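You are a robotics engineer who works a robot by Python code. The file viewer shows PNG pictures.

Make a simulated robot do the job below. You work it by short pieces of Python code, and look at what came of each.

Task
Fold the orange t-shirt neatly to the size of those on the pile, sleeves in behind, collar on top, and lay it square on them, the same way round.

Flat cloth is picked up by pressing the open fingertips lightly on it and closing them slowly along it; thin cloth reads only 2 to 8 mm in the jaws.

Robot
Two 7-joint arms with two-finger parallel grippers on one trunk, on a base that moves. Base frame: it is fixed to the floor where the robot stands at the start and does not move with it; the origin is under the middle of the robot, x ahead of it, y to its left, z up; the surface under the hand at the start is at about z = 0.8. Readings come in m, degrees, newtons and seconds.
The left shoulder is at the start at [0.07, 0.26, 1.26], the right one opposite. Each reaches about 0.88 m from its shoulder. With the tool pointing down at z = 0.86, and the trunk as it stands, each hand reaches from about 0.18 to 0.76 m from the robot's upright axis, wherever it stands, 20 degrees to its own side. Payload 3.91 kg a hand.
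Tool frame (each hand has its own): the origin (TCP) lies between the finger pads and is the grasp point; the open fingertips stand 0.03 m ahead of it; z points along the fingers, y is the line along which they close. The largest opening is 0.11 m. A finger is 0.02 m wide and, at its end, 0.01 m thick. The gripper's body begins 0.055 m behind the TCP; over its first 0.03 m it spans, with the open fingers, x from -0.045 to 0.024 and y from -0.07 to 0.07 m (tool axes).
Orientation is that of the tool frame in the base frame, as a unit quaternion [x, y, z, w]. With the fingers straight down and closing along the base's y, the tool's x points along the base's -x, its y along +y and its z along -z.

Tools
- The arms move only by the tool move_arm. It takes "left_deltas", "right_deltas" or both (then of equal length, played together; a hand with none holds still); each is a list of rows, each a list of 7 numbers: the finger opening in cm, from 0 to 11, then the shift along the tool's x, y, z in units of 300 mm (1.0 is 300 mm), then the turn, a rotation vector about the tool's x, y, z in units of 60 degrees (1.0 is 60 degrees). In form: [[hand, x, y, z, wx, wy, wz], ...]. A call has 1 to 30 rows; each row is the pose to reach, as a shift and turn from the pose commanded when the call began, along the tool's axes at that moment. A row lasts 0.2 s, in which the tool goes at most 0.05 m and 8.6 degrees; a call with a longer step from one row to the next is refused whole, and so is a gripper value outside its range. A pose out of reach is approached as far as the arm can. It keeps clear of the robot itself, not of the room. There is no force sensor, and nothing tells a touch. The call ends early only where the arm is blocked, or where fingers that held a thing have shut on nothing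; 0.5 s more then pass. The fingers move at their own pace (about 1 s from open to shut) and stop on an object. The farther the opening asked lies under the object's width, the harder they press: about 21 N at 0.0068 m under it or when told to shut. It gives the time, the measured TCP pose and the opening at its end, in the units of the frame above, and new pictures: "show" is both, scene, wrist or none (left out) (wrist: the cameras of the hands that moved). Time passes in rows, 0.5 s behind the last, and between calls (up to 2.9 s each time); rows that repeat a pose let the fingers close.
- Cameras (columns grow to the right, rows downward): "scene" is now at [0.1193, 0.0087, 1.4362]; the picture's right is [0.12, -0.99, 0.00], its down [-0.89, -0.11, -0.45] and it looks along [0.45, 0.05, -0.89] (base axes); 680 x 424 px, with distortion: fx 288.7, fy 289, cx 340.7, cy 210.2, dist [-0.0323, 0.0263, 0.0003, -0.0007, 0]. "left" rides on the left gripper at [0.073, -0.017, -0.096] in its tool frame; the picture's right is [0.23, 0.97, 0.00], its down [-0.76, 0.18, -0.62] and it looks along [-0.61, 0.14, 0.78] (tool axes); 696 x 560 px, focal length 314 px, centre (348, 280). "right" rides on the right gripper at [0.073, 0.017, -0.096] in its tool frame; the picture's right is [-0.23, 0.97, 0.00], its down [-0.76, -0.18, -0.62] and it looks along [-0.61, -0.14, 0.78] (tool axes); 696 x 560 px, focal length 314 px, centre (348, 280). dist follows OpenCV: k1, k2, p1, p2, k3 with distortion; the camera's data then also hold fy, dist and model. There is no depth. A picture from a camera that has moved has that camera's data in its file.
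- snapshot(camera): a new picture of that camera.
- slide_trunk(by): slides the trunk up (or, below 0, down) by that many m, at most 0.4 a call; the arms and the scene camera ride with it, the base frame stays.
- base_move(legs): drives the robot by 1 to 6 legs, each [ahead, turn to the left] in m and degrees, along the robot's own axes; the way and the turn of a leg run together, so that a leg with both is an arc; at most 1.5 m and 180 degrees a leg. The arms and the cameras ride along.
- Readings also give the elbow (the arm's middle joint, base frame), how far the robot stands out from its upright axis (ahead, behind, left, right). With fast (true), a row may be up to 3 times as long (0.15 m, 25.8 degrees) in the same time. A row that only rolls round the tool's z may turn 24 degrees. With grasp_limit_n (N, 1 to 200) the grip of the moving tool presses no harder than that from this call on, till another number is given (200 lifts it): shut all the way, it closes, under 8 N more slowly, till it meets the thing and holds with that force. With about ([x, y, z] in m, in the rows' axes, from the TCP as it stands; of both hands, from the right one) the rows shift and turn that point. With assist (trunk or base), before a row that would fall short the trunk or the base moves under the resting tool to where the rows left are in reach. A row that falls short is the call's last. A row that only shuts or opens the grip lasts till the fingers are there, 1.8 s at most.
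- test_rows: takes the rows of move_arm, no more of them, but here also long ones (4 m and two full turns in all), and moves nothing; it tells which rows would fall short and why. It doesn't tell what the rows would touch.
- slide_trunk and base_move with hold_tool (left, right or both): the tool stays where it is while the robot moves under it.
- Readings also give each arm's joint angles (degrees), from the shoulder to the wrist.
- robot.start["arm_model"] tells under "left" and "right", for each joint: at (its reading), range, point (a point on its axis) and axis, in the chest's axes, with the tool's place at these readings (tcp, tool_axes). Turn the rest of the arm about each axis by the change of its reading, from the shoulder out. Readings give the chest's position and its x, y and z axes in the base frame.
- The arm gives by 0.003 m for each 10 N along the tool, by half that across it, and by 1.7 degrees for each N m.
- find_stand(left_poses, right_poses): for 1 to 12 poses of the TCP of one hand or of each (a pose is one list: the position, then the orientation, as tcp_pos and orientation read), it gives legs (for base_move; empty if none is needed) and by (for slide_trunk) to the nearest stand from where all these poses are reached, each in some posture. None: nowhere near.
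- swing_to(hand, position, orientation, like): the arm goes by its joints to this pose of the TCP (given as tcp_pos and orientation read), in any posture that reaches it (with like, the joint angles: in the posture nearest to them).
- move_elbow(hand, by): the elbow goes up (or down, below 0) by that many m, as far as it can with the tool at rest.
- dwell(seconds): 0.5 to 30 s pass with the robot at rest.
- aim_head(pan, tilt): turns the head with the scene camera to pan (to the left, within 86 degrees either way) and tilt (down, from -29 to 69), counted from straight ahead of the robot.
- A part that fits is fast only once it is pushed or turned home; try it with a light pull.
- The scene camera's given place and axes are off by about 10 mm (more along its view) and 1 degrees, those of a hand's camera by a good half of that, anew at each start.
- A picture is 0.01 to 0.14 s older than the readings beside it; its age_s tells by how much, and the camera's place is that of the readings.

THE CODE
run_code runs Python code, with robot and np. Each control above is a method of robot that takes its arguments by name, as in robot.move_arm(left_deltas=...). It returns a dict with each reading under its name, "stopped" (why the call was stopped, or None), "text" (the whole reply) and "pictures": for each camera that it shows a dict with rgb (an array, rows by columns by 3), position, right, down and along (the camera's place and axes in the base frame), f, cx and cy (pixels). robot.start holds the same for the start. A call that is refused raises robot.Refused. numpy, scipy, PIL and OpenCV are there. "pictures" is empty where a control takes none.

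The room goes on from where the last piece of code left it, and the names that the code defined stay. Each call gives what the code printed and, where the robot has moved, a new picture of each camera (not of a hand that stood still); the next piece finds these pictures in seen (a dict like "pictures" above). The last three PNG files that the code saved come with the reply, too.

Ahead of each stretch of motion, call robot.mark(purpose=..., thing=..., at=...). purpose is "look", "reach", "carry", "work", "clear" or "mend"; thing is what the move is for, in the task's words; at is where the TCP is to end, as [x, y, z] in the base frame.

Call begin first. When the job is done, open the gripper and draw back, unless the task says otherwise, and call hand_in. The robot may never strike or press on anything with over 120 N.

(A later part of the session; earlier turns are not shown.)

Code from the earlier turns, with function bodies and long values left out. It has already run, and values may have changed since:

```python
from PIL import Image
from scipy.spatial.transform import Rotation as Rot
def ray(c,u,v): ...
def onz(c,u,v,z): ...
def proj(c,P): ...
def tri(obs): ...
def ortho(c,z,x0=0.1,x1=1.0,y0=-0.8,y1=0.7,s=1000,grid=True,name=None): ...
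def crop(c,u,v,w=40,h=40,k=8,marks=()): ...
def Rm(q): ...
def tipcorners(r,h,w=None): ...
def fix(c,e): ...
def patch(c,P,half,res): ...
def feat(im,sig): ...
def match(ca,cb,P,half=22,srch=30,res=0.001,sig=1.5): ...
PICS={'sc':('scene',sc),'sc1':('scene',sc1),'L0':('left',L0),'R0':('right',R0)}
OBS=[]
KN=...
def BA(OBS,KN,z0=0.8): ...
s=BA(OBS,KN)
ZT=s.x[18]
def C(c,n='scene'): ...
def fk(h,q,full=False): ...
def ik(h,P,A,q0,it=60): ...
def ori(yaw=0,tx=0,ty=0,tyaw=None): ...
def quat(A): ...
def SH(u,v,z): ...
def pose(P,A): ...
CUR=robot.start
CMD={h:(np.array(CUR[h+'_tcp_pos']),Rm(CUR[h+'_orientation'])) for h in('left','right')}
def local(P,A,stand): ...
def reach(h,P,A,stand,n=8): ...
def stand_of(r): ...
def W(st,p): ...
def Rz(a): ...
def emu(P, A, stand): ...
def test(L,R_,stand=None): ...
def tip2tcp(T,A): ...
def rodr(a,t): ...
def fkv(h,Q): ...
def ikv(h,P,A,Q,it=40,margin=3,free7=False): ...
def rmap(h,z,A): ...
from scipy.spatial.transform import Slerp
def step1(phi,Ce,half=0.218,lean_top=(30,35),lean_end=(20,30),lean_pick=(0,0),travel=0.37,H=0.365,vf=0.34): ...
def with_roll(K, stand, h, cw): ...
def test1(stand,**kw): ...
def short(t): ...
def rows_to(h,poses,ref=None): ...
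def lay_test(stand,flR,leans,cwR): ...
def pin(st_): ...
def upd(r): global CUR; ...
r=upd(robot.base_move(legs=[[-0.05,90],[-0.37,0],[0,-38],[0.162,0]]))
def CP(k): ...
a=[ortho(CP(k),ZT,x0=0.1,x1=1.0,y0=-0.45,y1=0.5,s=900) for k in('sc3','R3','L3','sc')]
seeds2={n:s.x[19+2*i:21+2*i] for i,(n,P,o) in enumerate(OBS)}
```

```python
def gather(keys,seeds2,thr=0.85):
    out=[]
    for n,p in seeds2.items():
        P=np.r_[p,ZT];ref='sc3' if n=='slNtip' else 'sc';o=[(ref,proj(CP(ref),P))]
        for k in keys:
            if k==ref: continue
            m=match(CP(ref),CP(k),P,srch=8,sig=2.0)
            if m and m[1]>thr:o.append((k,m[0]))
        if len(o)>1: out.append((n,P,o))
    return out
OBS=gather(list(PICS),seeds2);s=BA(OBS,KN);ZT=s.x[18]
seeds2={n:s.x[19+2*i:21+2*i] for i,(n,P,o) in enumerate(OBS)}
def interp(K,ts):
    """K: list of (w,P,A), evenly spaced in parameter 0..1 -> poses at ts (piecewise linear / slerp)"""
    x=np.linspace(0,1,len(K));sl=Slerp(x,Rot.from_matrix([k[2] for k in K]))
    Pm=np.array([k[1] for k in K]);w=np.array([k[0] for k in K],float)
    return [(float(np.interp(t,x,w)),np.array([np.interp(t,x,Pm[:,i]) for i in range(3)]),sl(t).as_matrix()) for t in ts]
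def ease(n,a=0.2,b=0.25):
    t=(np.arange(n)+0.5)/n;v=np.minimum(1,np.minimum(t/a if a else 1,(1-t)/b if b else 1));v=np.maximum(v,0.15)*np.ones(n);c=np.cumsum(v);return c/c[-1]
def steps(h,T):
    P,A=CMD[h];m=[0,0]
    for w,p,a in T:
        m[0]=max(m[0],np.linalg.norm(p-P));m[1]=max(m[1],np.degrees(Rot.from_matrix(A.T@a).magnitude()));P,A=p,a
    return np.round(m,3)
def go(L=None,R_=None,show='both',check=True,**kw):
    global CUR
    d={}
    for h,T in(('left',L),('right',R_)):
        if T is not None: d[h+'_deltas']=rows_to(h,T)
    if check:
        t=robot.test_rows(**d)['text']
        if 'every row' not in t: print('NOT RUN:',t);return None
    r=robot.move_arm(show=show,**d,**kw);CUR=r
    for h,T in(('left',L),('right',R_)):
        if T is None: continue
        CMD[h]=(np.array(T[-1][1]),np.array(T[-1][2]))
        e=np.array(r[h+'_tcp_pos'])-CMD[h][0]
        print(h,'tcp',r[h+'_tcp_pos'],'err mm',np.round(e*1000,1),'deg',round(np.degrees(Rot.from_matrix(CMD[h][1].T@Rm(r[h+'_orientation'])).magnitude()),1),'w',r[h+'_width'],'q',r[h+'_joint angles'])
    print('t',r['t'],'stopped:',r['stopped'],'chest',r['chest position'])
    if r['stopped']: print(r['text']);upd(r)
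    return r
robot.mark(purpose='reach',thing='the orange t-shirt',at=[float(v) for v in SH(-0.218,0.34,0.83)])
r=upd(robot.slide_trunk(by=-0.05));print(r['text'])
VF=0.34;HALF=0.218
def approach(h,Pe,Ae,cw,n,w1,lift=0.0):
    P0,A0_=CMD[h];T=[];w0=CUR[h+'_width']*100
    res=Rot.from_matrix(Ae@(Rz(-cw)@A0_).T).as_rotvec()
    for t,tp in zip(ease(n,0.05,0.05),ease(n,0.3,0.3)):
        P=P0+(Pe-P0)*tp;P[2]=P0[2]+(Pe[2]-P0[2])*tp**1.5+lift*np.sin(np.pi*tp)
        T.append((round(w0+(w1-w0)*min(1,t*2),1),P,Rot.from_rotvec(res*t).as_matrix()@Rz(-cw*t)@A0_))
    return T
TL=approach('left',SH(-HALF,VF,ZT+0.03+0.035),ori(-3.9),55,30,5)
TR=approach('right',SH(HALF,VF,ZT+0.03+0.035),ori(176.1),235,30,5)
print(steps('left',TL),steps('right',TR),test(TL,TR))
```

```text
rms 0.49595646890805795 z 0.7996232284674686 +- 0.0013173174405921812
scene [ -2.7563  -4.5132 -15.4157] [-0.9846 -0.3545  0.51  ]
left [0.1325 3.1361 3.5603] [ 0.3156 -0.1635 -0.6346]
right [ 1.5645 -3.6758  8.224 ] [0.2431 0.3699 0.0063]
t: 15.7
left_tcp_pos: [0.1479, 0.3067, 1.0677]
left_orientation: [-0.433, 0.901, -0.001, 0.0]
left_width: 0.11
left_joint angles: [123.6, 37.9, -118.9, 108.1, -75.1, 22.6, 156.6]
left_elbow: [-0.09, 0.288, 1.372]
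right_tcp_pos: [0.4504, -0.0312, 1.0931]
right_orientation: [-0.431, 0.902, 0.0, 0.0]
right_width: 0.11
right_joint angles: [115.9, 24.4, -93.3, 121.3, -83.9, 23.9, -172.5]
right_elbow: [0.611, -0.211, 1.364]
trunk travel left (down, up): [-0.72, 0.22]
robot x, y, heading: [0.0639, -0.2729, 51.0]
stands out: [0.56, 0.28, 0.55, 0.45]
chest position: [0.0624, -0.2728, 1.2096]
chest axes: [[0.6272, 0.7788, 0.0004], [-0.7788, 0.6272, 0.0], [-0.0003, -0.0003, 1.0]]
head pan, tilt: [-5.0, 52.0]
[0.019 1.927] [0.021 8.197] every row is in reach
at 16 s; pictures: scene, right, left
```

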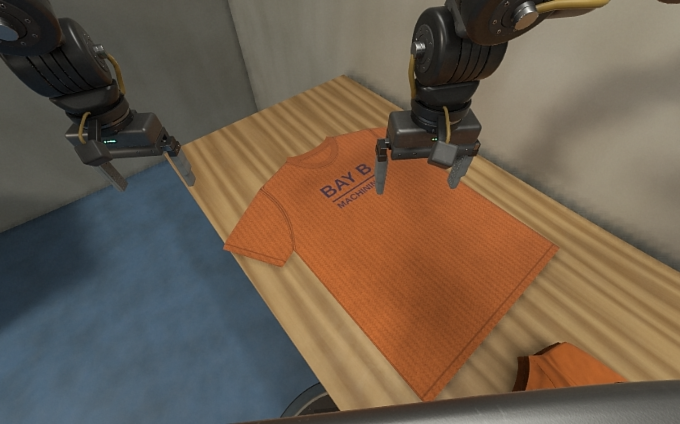

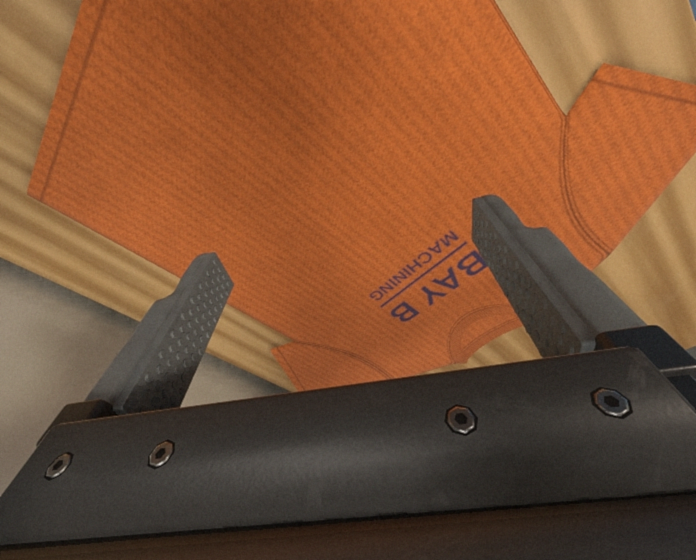

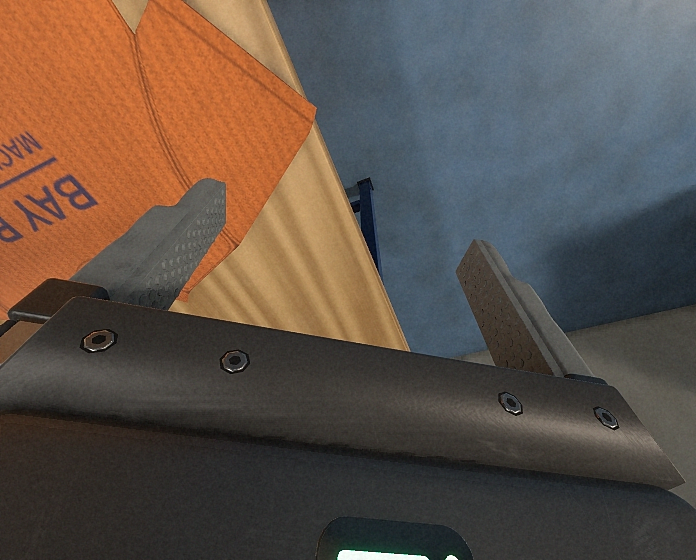

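```python
PICS.update({'sc4':('scene',seen['scene']),'L4':('left',seen['left']),'R4':('right',seen['right'])})
ok=True
for kw in(dict(phi=-25,Ce=(0.45,-0.09)),dict(phi=-25,Ce=(0.45,-0.10),H=0.39,travel=0.39),dict(phi=-20,Ce=(0.46,-0.10))):
    K=step1(**kw);t=test(TL[2::3]+K['left'][1:],TR[2::3]+K['right'][1:]);print(kw,short(t))
    if kw['Ce']==(0.45,-0.09): ok='every row' in t
if ok:
    r=go(TL,TR)
```

```text
{'phi': -25, 'Ce': (0.45, -0.09)} every row is in reach
{'phi': -25, 'Ce': (0.45, -0.1), 'H': 0.39, 'travel': 0.39} every row is in reach
{'phi': -20, 'Ce': (0.46, -0.1)} every row is in reach
left tcp [0.3276, 0.0789, 0.8642] err mm [ 0.4 -0.2 -0.4] deg 0.4 w 0.0504 q [98.4, -2.7, -119.8, 101.8, -59.1, 2.2, 137.9]
right tcp [0.7625, 0.0496, 0.8644] err mm [ 0.3  0.  -0.2] deg 0.2 w 0.0499 q [85.8, 8.9, -131.5, 18.6, -69.0, 37.7, -16.4]
t 22.2 stopped: None chest [0.063, -0.2726, 1.2104]
at 22 s; pictures: scene, right, left
```

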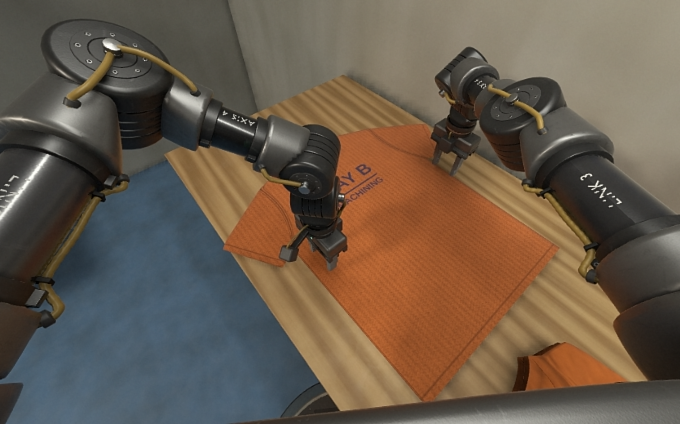

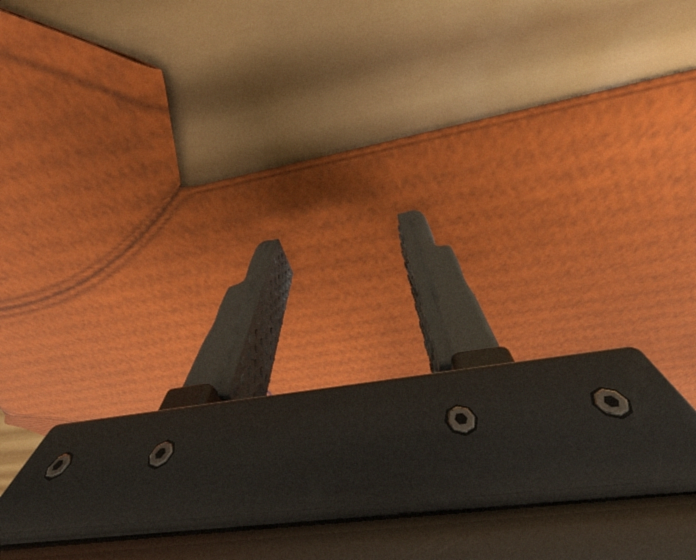

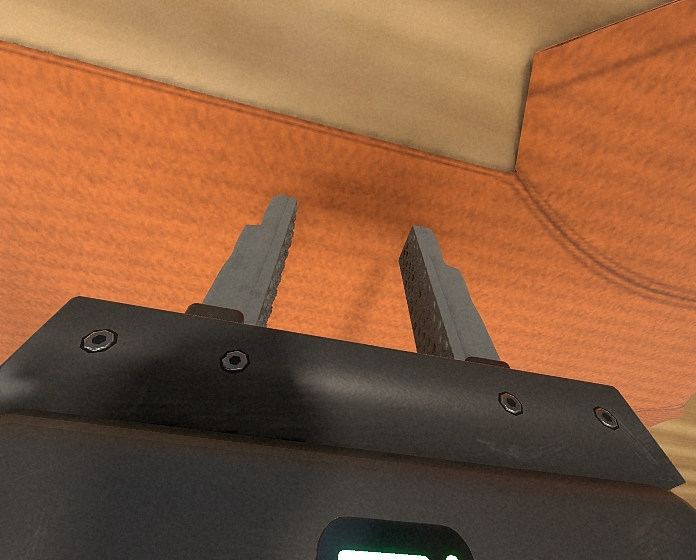

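```python
PICS.update({'L5':('left',seen['left']),'R5':('right',seen['right'])})
a=[crop(seen['left'],516,172,20,20,12),crop(seen['left'],534,53,20,20,12),crop(seen['right'],181,187,20,20,12),crop(seen['right'],162,69,20,20,12)]
Image.fromarray(np.vstack([np.hstack(a[:2]),np.hstack(a[2:])])).save('c1.png')
for n,k in(('pitN','L5'),('slNlow','L5'),('pitF','R5'),('slFlow','R5')):
    P=np.r_[seeds2[n],ZT]
    for ref in('sc','R3','R4','L4'):
        m=match(CP(ref),CP(k),P,half=14,srch=8,sig=2.0)
        if m: print(n,k,ref,np.round((onz(CP(k),*m[0],ZT)-P)[:2]*1000,1),round(m[1],2))
OBS=[]
for n,p in seeds2.items():
    P=np.r_[p,ZT];ref='sc3' if n=='slNtip' else 'sc';o=[(ref,proj(CP(ref),P))]
    for k in PICS:
        if k==ref: continue
        m=match(CP(ref),CP(k),P,half=16 if k[1:]=='5' else 22,srch=6,sig=2.0)
        if m and m[1]>0.88:o.append((k,m[0]))
    if len(o)>1: OBS.append((n,P,o));print(n,[k for k,_ in o])
s=BA(OBS,KN);ZT=s.x[18]
seeds2={n:s.x[19+2*i:21+2*i] for i,(n,P,o) in enumerate(OBS)}
```

```text
pitN L5 sc [-1.3 -2.1] 0.95
pitN L5 R3 [-1.3 -2.2] 0.97
pitN L5 R4 [-1.5 -1.7] 0.97
pitN L5 L4 [ 0.2 -2.5] 0.96
slNlow L5 sc [ 1.  -0.8] 0.97
slNlow L5 R3 [ 0.3 -0.5] 0.98
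slNlow L5 R4 [ 0.2 -0.3] 0.98
pitF R5 sc [-1.9 -0.4] 0.86
pitF R5 R3 [-2.6  0.2] 0.87
pitF R5 R4 [-2.7  0.6] 0.83
slFlow R5 sc [-0.9 -1.8] 0.84
slFlow R5 R3 [-2.2 -0.4] 0.88
slFlow R5 R4 [-0.8  0.9] 0.88
hemfar ['sc', 'sc1', 'R0', 'sc3', 'R3', 'sc4', 'R4']
hemnear ['sc', 'sc1']
colN ['sc', 'sc1', 'L0', 'sc3', 'sc4']
colF ['sc', 'sc1', 'L0', 'sc3', 'R3', 'sc4']
slFlow ['sc', 'sc1', 'R3', 'R4']
slFtip ['sc', 'sc1', 'R3']
pitF ['sc', 'sc1', 'sc3', 'R3', 'R4']
pitN ['sc', 'sc1', 'sc3', 'R3', 'sc4', 'R4', 'L5']
slNlow ['sc', 'sc1', 'sc3', 'R3', 'sc4', 'R4', 'L5']
shF ['sc', 'sc1', 'L0', 'sc3', 'R3', 'sc4']
B1 ['sc', 'sc1', 'sc3', 'L3', 'sc4']
A ['sc', 'sc1', 'L0', 'R0', 'sc3', 'L3', 'R3', 'sc4', 'L4', 'R4']
B2 ['sc', 'sc1', 'sc3', 'R3', 'sc4', 'R4']
M ['sc', 'sc1', 'sc3', 'R3', 'sc4', 'R4']
H ['sc', 'sc1', 'sc3', 'sc4']
G ['sc', 'sc1', 'R3']
Y ['sc', 'sc1', 'R0', 'sc3', 'L3', 'R3', 'sc4', 'R4']
shN ['sc', 'sc3', 'L3', 'R3', 'sc4', 'L4', 'R4']
slNtip ['sc3', 'L3', 'sc4', 'L4']
rms 0.5958577285735965 z 0.7975639176896016 +- 0.0011136135062452192
scene [ -1.8718  -3.8127 -15.8016] [-0.9455 -0.4558  0.4397]
left [-0.3879  3.1107  2.433 ] [ 0.238   0.1236 -0.6393]
right [ 1.4689 -3.876   8.5365] [ 0.1822  0.4208 -0.0775]
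at 22 s; pictures: c1.png
```

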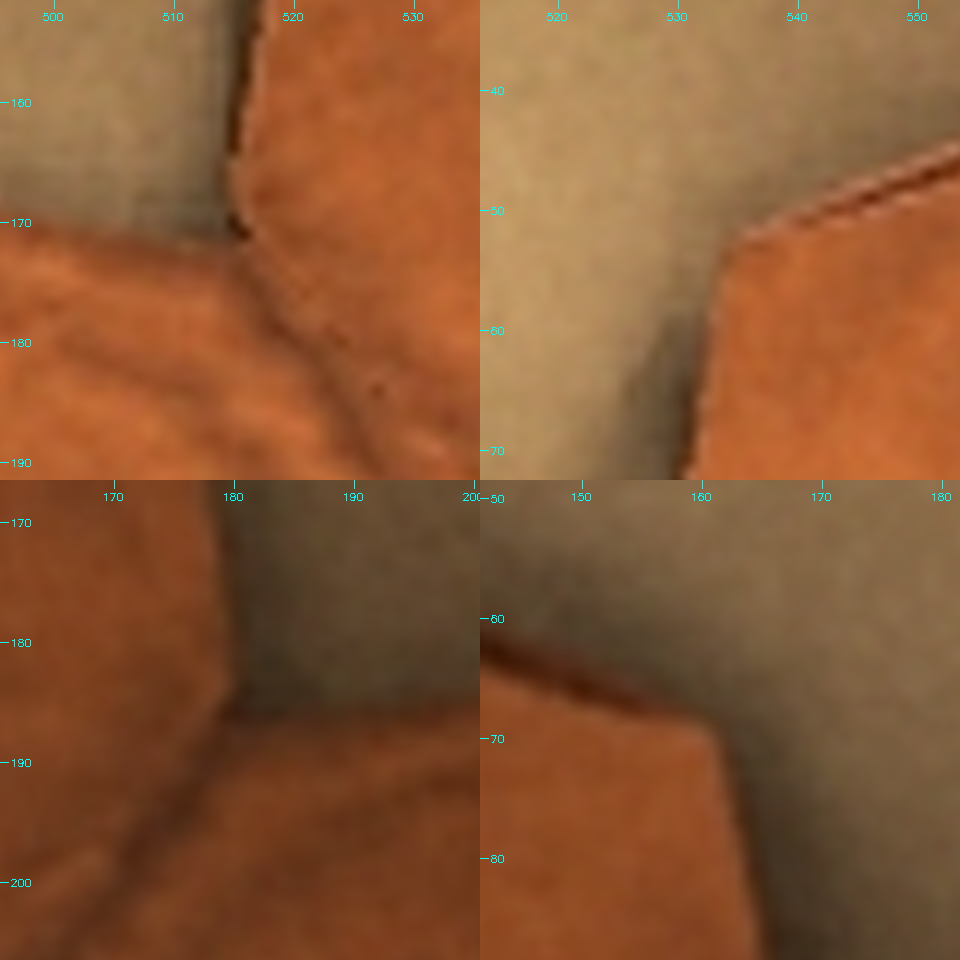

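```python
def line(h,Pe,Ae=None,w=None,n=6,a=0.2,b=0.5,w0=None):
    P0,A0_=CMD[h];Ae=A0_ if Ae is None else Ae;w0=w if w0 is None else w0
    return interp([(w0,P0,A0_),(w,np.array(Pe),Ae)],ease(n,a,b))
zt=0.7945
robot.mark(purpose='reach',thing='the orange t-shirt',at=[float(v) for v in SH(-HALF,VF,zt+0.03)])
r=go(line('left',SH(-HALF,VF,zt+0.03),w=5,n=6),line('right',SH(HALF,VF,zt+0.03),w=5,n=6))
```

```text
left tcp [0.3275, 0.0788, 0.832] err mm [ 0.3 -0.3  7.5] deg 0.4 w 0.0502 q [95.0, -3.5, -122.6, 98.6, -56.6, 0.3, 135.8]
right tcp [0.7622, 0.0495, 0.8323] err mm [-0.  -0.1  7.8] deg 0.4 w 0.0499 q [82.9, 7.9, -139.5, 18.5, -60.2, 43.3, -9.1]
t 23.8 stopped: None chest [0.06, -0.2742, 1.2087]
at 24 s; pictures: scene, right, left
```

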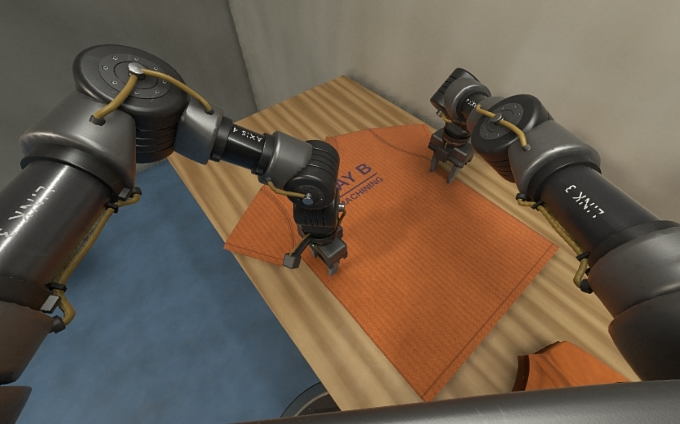

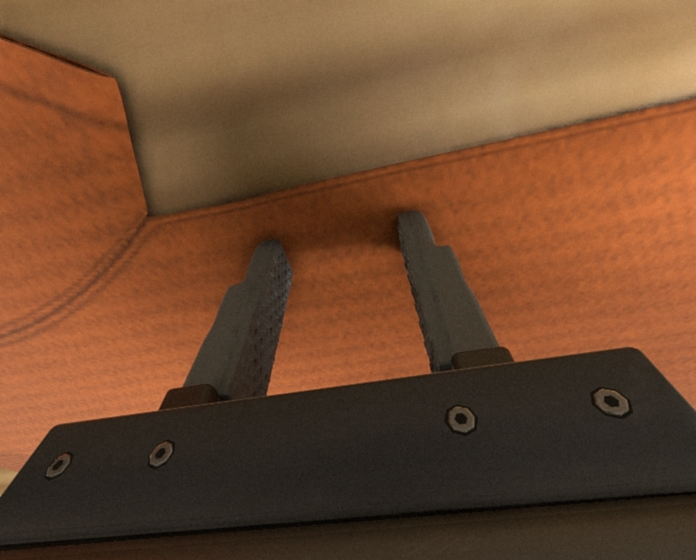

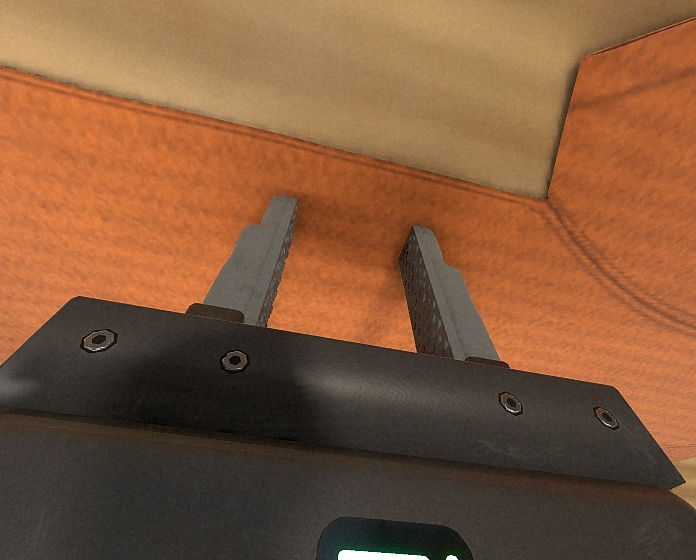

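```python
ZC=0.8322
robot.mark(purpose='reach',thing='the orange t-shirt',at=[float(v) for v in SH(-HALF,VF,ZC)])
def closing(h,P,ws):
    return [(w,np.array(P),CMD[h][1]) for w in ws]
ws=[5,4.6,4.2,3.8,3.4,3.0,2.6,2.2,1.8,1.3,0]
r=go(closing('left',SH(-HALF,VF,ZC-0.002),ws),closing('right',SH(HALF,VF,ZC-0.002),ws))
```

```text
left tcp [0.3273, 0.0791, 0.8324] err mm [0.1 0.  2.2] deg 0.0 w 0.0037 q [95.2, -3.4, -122.3, 98.9, -57.1, 0.4, 135.9]
right tcp [0.7626, 0.0497, 0.8326] err mm [0.4 0.1 2.4] deg 0.3 w 0.0051 q [83.2, 8.0, -139.3, 18.9, -60.6, 43.3, -9.3]
t 32.9 stopped: None chest [0.0619, -0.2733, 1.2082]
at 33 s; pictures: scene, right, left
```

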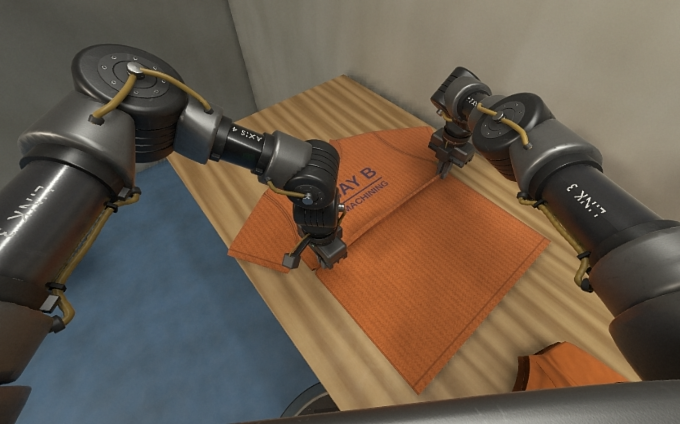

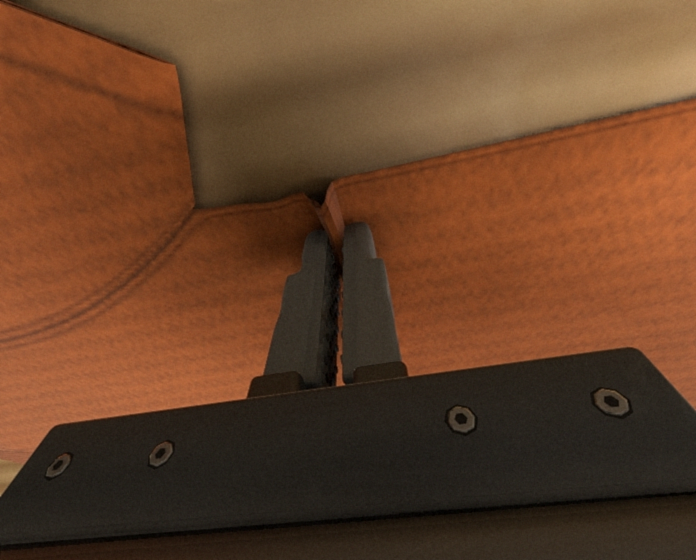

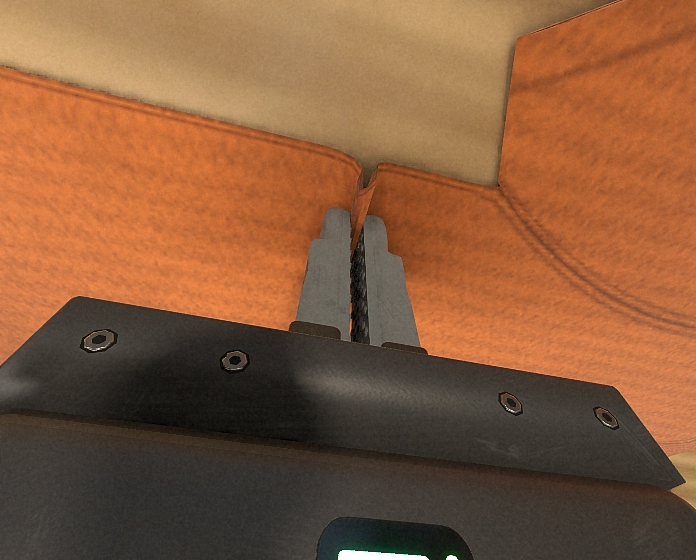

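```python
ortho(C(seen['scene']),ZT,x0=0.1,x1=1.0,y0=-0.45,y1=0.5,s=1200,name='o1.png')
ZF=0.802  # fingertip height at touch
PHI=-25;CE=np.array([0.45,-0.095]);TRAV=0.375;HT=0.345
yaw0=-3.9;yaw1=yaw0+PHI;V1=Rz(yaw1)[:,1];U1=Rz(yaw1)[:,0]
C0=SH(0,VF,ZF);CT=np.r_[CE,ZF]+TRAV*V1+[0,0,HT]
def pair(c,yaw,lean,half=HALF,w=0):
    out=[]
    for sg,fl,ln in((-1,0,lean[0]),(1,180,lean[1])):
        A=ori(yaw+fl,0,ln,yaw);out.append((w,tip2tcp(c+sg*half*Rz(yaw)[:,0],A),A))
    return out
T=[]
for t in ease(22,0.25,0.3):
    c=C0+(CT-C0)*np.array([t**1.4,t**1.4,t]);T.append(pair(c,yaw0+PHI*t**1.3,(30*t**1.5,35*t**1.5)))
TL=[t[0] for t in T];TR=[t[1] for t in T]
print(steps('left',TL),steps('right',TR),CT)
robot.mark(purpose='work',thing='the orange t-shirt',at=[float(v) for v in TL[-1][1]])
r=go(TL,TR)
if r: Image.fromarray(r['pictures']['scene']['rgb']).resize((1700,1060),Image.LANCZOS).save('s1.png')
```

```text
[0.029 3.074] [0.022 3.409] [0.6312 0.2333 1.147 ]
left tcp [0.4338, 0.326, 1.1722] err mm [ 0.7  0.5 -0.8] deg 0.1 w 0.0037 q [126.4, -2.3, -127.3, 66.8, -62.0, 18.8, 79.9]
right tcp [0.8144, 0.114, 1.1708] err mm [ 0.6  1.1 -0.8] deg 0.3 w 0.0044 q [111.4, 28.1, -100.4, 48.8, -67.7, 7.2, 13.9]
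t 37.7 stopped: None chest [0.063, -0.272, 1.2104]
at 38 s; pictures: scene, right, left, o1.png, s1.png
```

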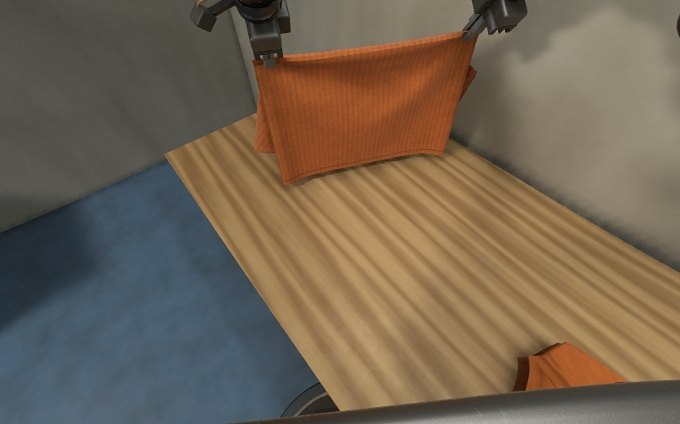

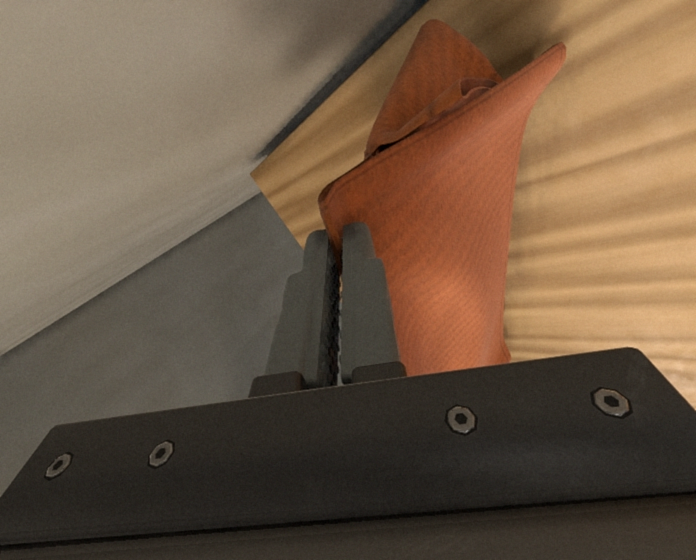

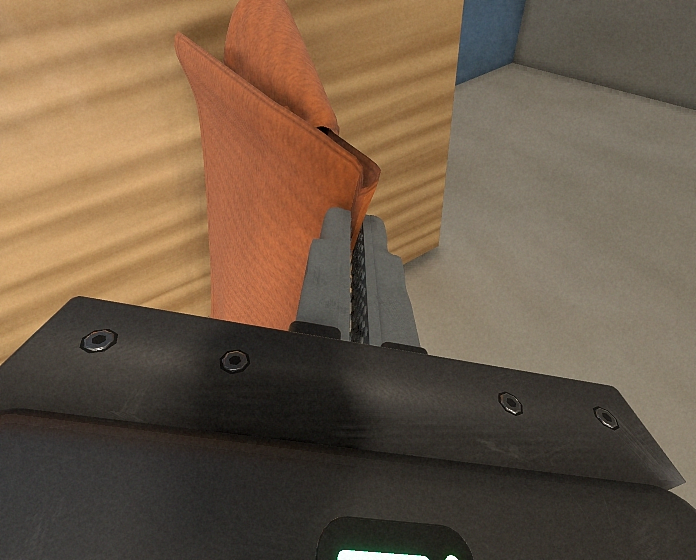

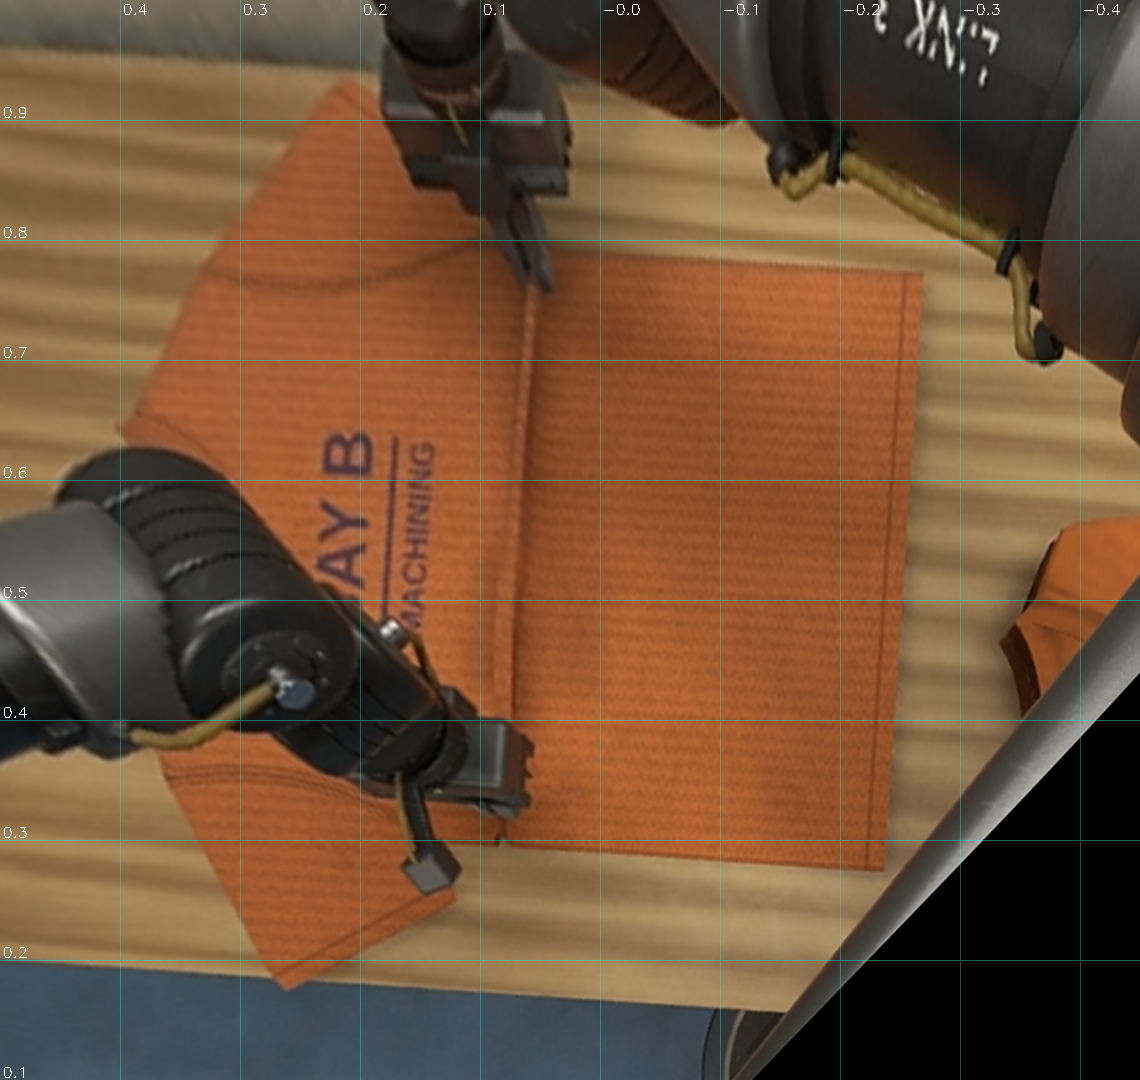

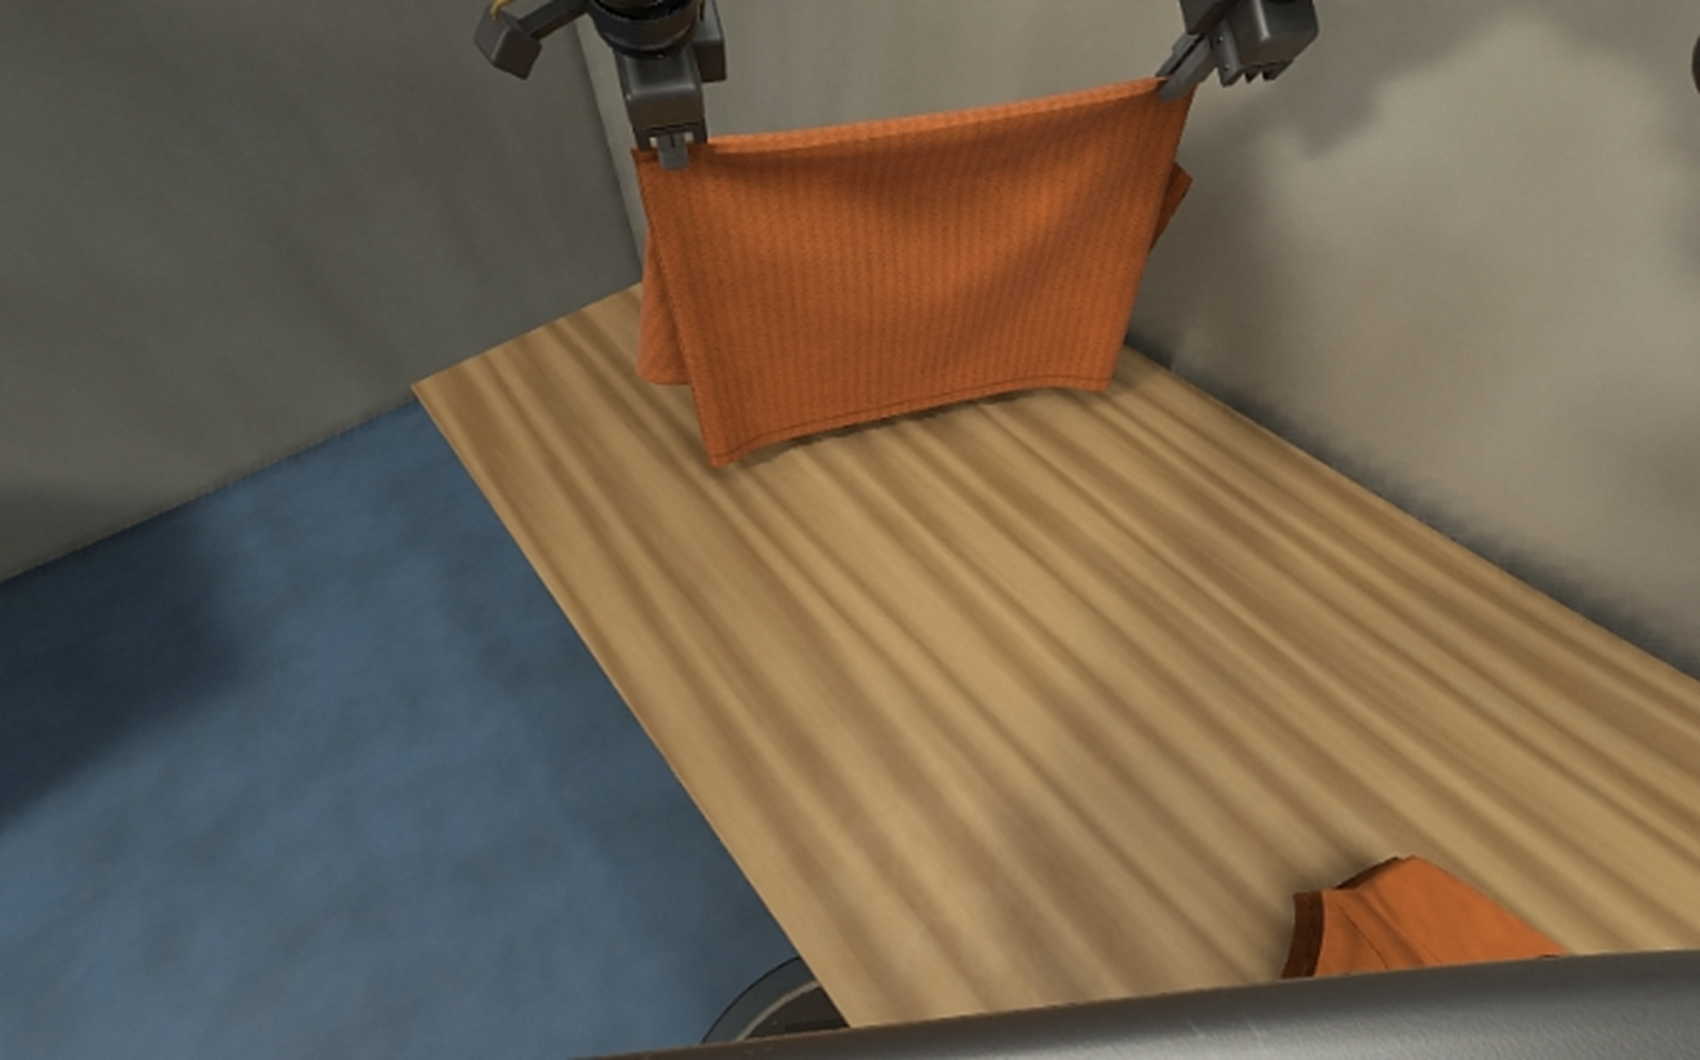

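```python
H1=dict(seen)
Image.fromarray(crop(H1['left'],290,130,150,130,4)).save('c1.png')
Image.fromarray(crop(H1['right'],440,130,150,130,4)).save('c2.png')
Image.fromarray(crop(H1['scene'],365,110,130,95,5)).save('c3.png')
cs,cl,cr=C(H1['scene']),C(H1['left'],'left'),C(H1['right'],'right')
def loc(p): d=p-np.r_[CT[:2],0];return np.array([d@U1,d@V1,d[2]])
for n,o in(('hem near',[(cs,285,185),(cl,177,33)]),('hem far',[(cs,443,155),(cr,564,44)])):
    p,e=tri(o);print(n,p,loc(p),e)
```

```text
hem near [0.4071 0.3302 0.8149] [-0.2431 -0.0235  0.8149] [0.0003, 0.0003]
hem far [0.8211 0.0898 0.8209] [ 0.2356 -0.0339  0.8209] [0.0021, 0.0021]
at 38 s; pictures: c1.png, c2.png, c3.png
```

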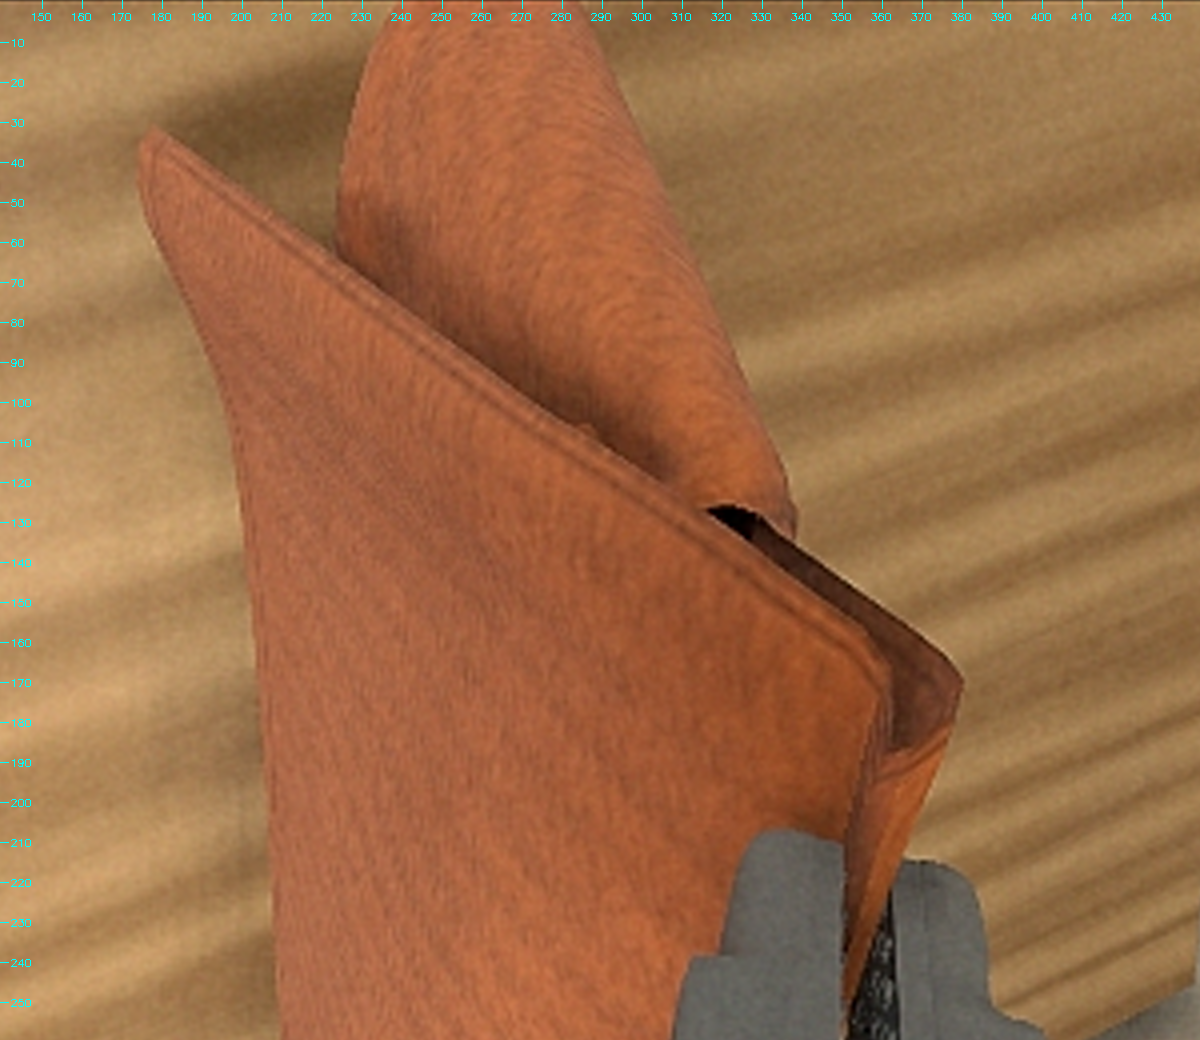

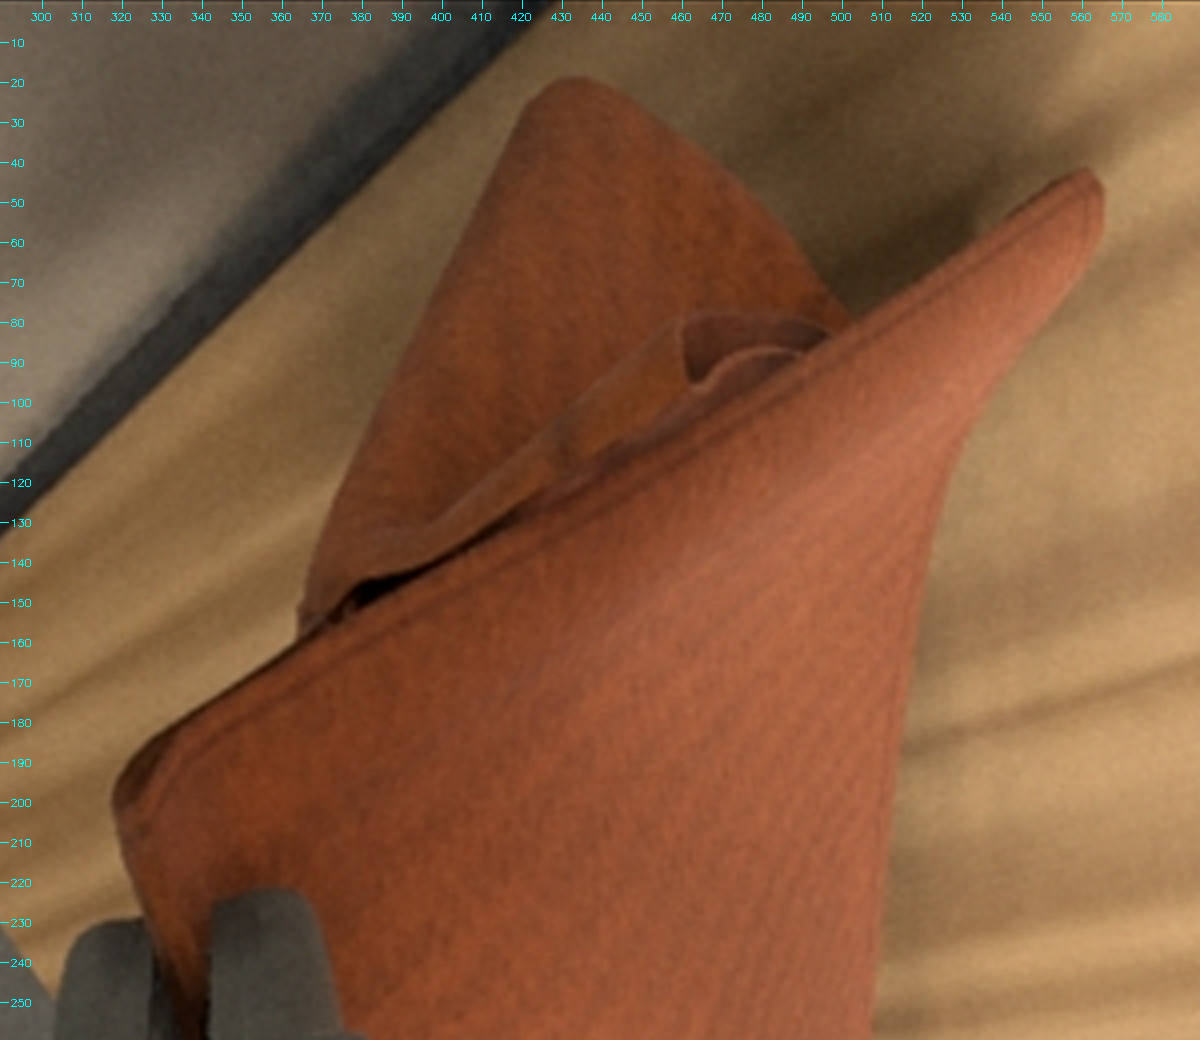

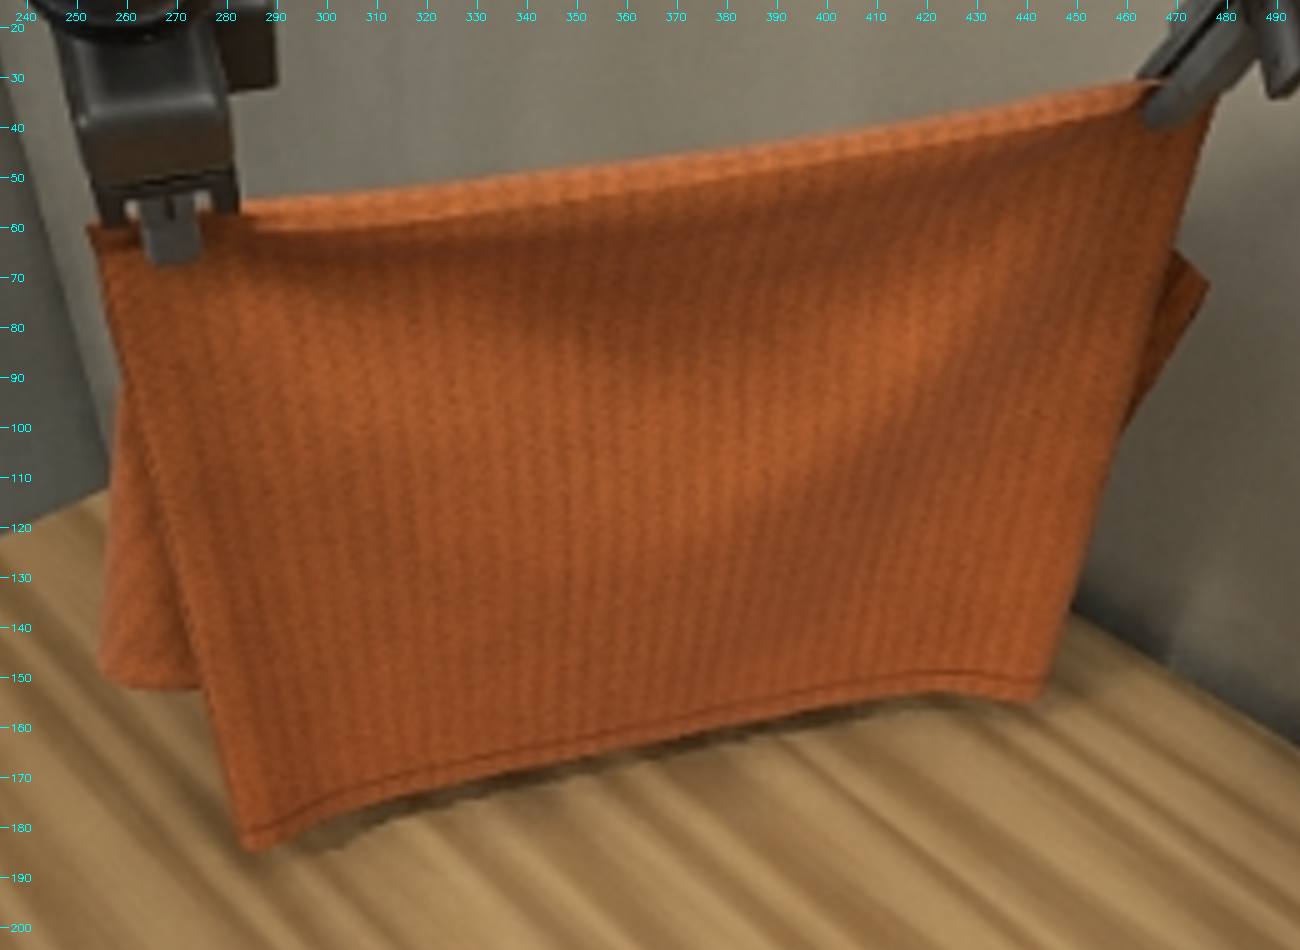

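```python
from scipy.interpolate import PchipInterpolator
def lay1(trav,lean_end,n=26):
    f=PchipInterpolator(np.array([0,0.05,0.10,0.2,0.3,0.40])/0.40,[0,0.02,0.05,0.135,0.235,HT-0.014])
    T=[]
    for t in ease(n,0.2,0.2):
        c=CT-trav*t*V1-[0,0,float(f(t))]
        T.append(pair(c,yaw1,(30+(lean_end[0]-30)*t,35+(lean_end[1]-35)*t)))
    return [t[0] for t in T],[t[1] for t in T]
def retreat(k,w=2.5):
    A=k[2];return [(w,k[1]-0.015*A[:,2]+[0,0,0.003],A),(w,k[1]-0.04*A[:,2]+[0,0,0.04],A)]
for trav in(0.39,0.41,0.43):
    for le in((20,30),(30,35),(15,25)):
        TL,TR=lay1(trav,le);print(trav,le,TL[-1][1],short(test(TL+retreat(TL[-1]),TR+retreat(TR[-1]))))
```

```text
0.39 (20, 30) [ 0.2469 -0.0118  0.8442] every row is in reach
0.39 (30, 35) [ 0.2447 -0.0159  0.842 ] left hand would fall short: row 21, 22, 23, 24, 25, 26, 27, 28 (row 21: joint 2, 5 at its end ; short by 0.006 m and 0.0 
0.39 (15, 25) [ 0.2481 -0.0096  0.845 ] every row is in reach
0.41 (20, 30) [ 0.2373 -0.0293  0.8442] left hand would fall short: row 26, 27, 28 (row 26: joint 2, 5 at its end ; short by 0.005 m and 0.0 
0.41 (30, 35) [ 0.235  -0.0334  0.842 ] left hand would fall short: row 21, 22, 23, 24, 25, 26, 27, 28 (row 21: joint 2, 5 at its end ; short by 0.027 m and 0.0 
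0.41 (15, 25) [ 0.2385 -0.0271  0.845 ] every row is in reach
0.43 (20, 30) [ 0.2276 -0.0468  0.8442] left hand would fall short: row 23, 24, 25, 26, 27, 28 (row 23: joint 2, 5 at its end ; short by 0.011 m and 0.0  || right hand would fall short: row 28 (row 28: joint 4 at its end ; short by 0.015 m and 0.0 
0.43 (30, 35) [ 0.2253 -0.0509  0.842 ] left hand would fall short: row 20, 21, 22, 23, 24, 25, 26, 27, 28 (row 20: joint 2, 5 at its end ; short by 0.018 m and 0.0  || right hand would fall short: row 28 (row 28: joint 4 at its end ; short by 0.014 m and 0.0 
0.43 (15, 25) [ 0.2288 -0.0446  0.845 ] right hand would fall short: row 28 (row 28: joint 4 at its end ; short by 0.01 m and 0.0
at 39 s; pictures: scene
```

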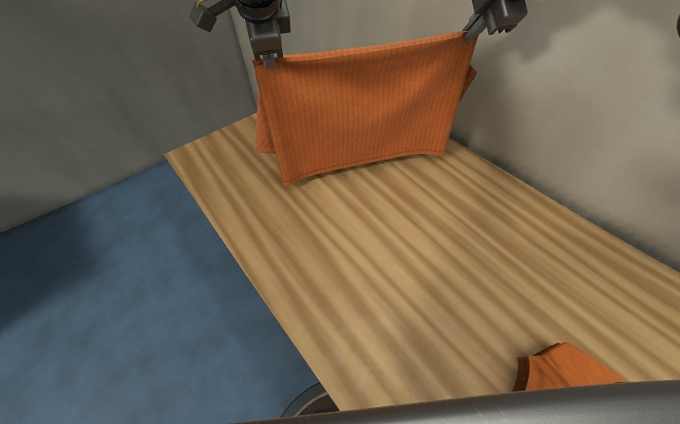

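```python
TL,TR=lay1(0.39,(20,30))
robot.mark(purpose='work',thing='the orange t-shirt',at=[float(v) for v in TL[-1][1]])
r=go(TL[:12],TR[:12])
Image.fromarray(crop(r['pictures']['scene'],360,150,170,120,4)).save('c3.png')
```

```text
left tcp [0.3496, 0.1731, 1.0566] err mm [ 0.7  0.1 -0.1] deg 0.3 w 0.0037 q [124.3, 1.3, -117.7, 110.4, -65.0, 0.4, 115.6]
right tcp [0.7298, -0.0402, 1.0542] err mm [ 0.8  0.5 -0.6] deg 0.3 w 0.0044 q [104.1, 57.8, -95.9, 106.9, -67.9, -11.8, 38.0]
t 42.4 stopped: None chest [0.0631, -0.2722, 1.2108]
at 43 s; pictures: scene, right, left, c3.png
```

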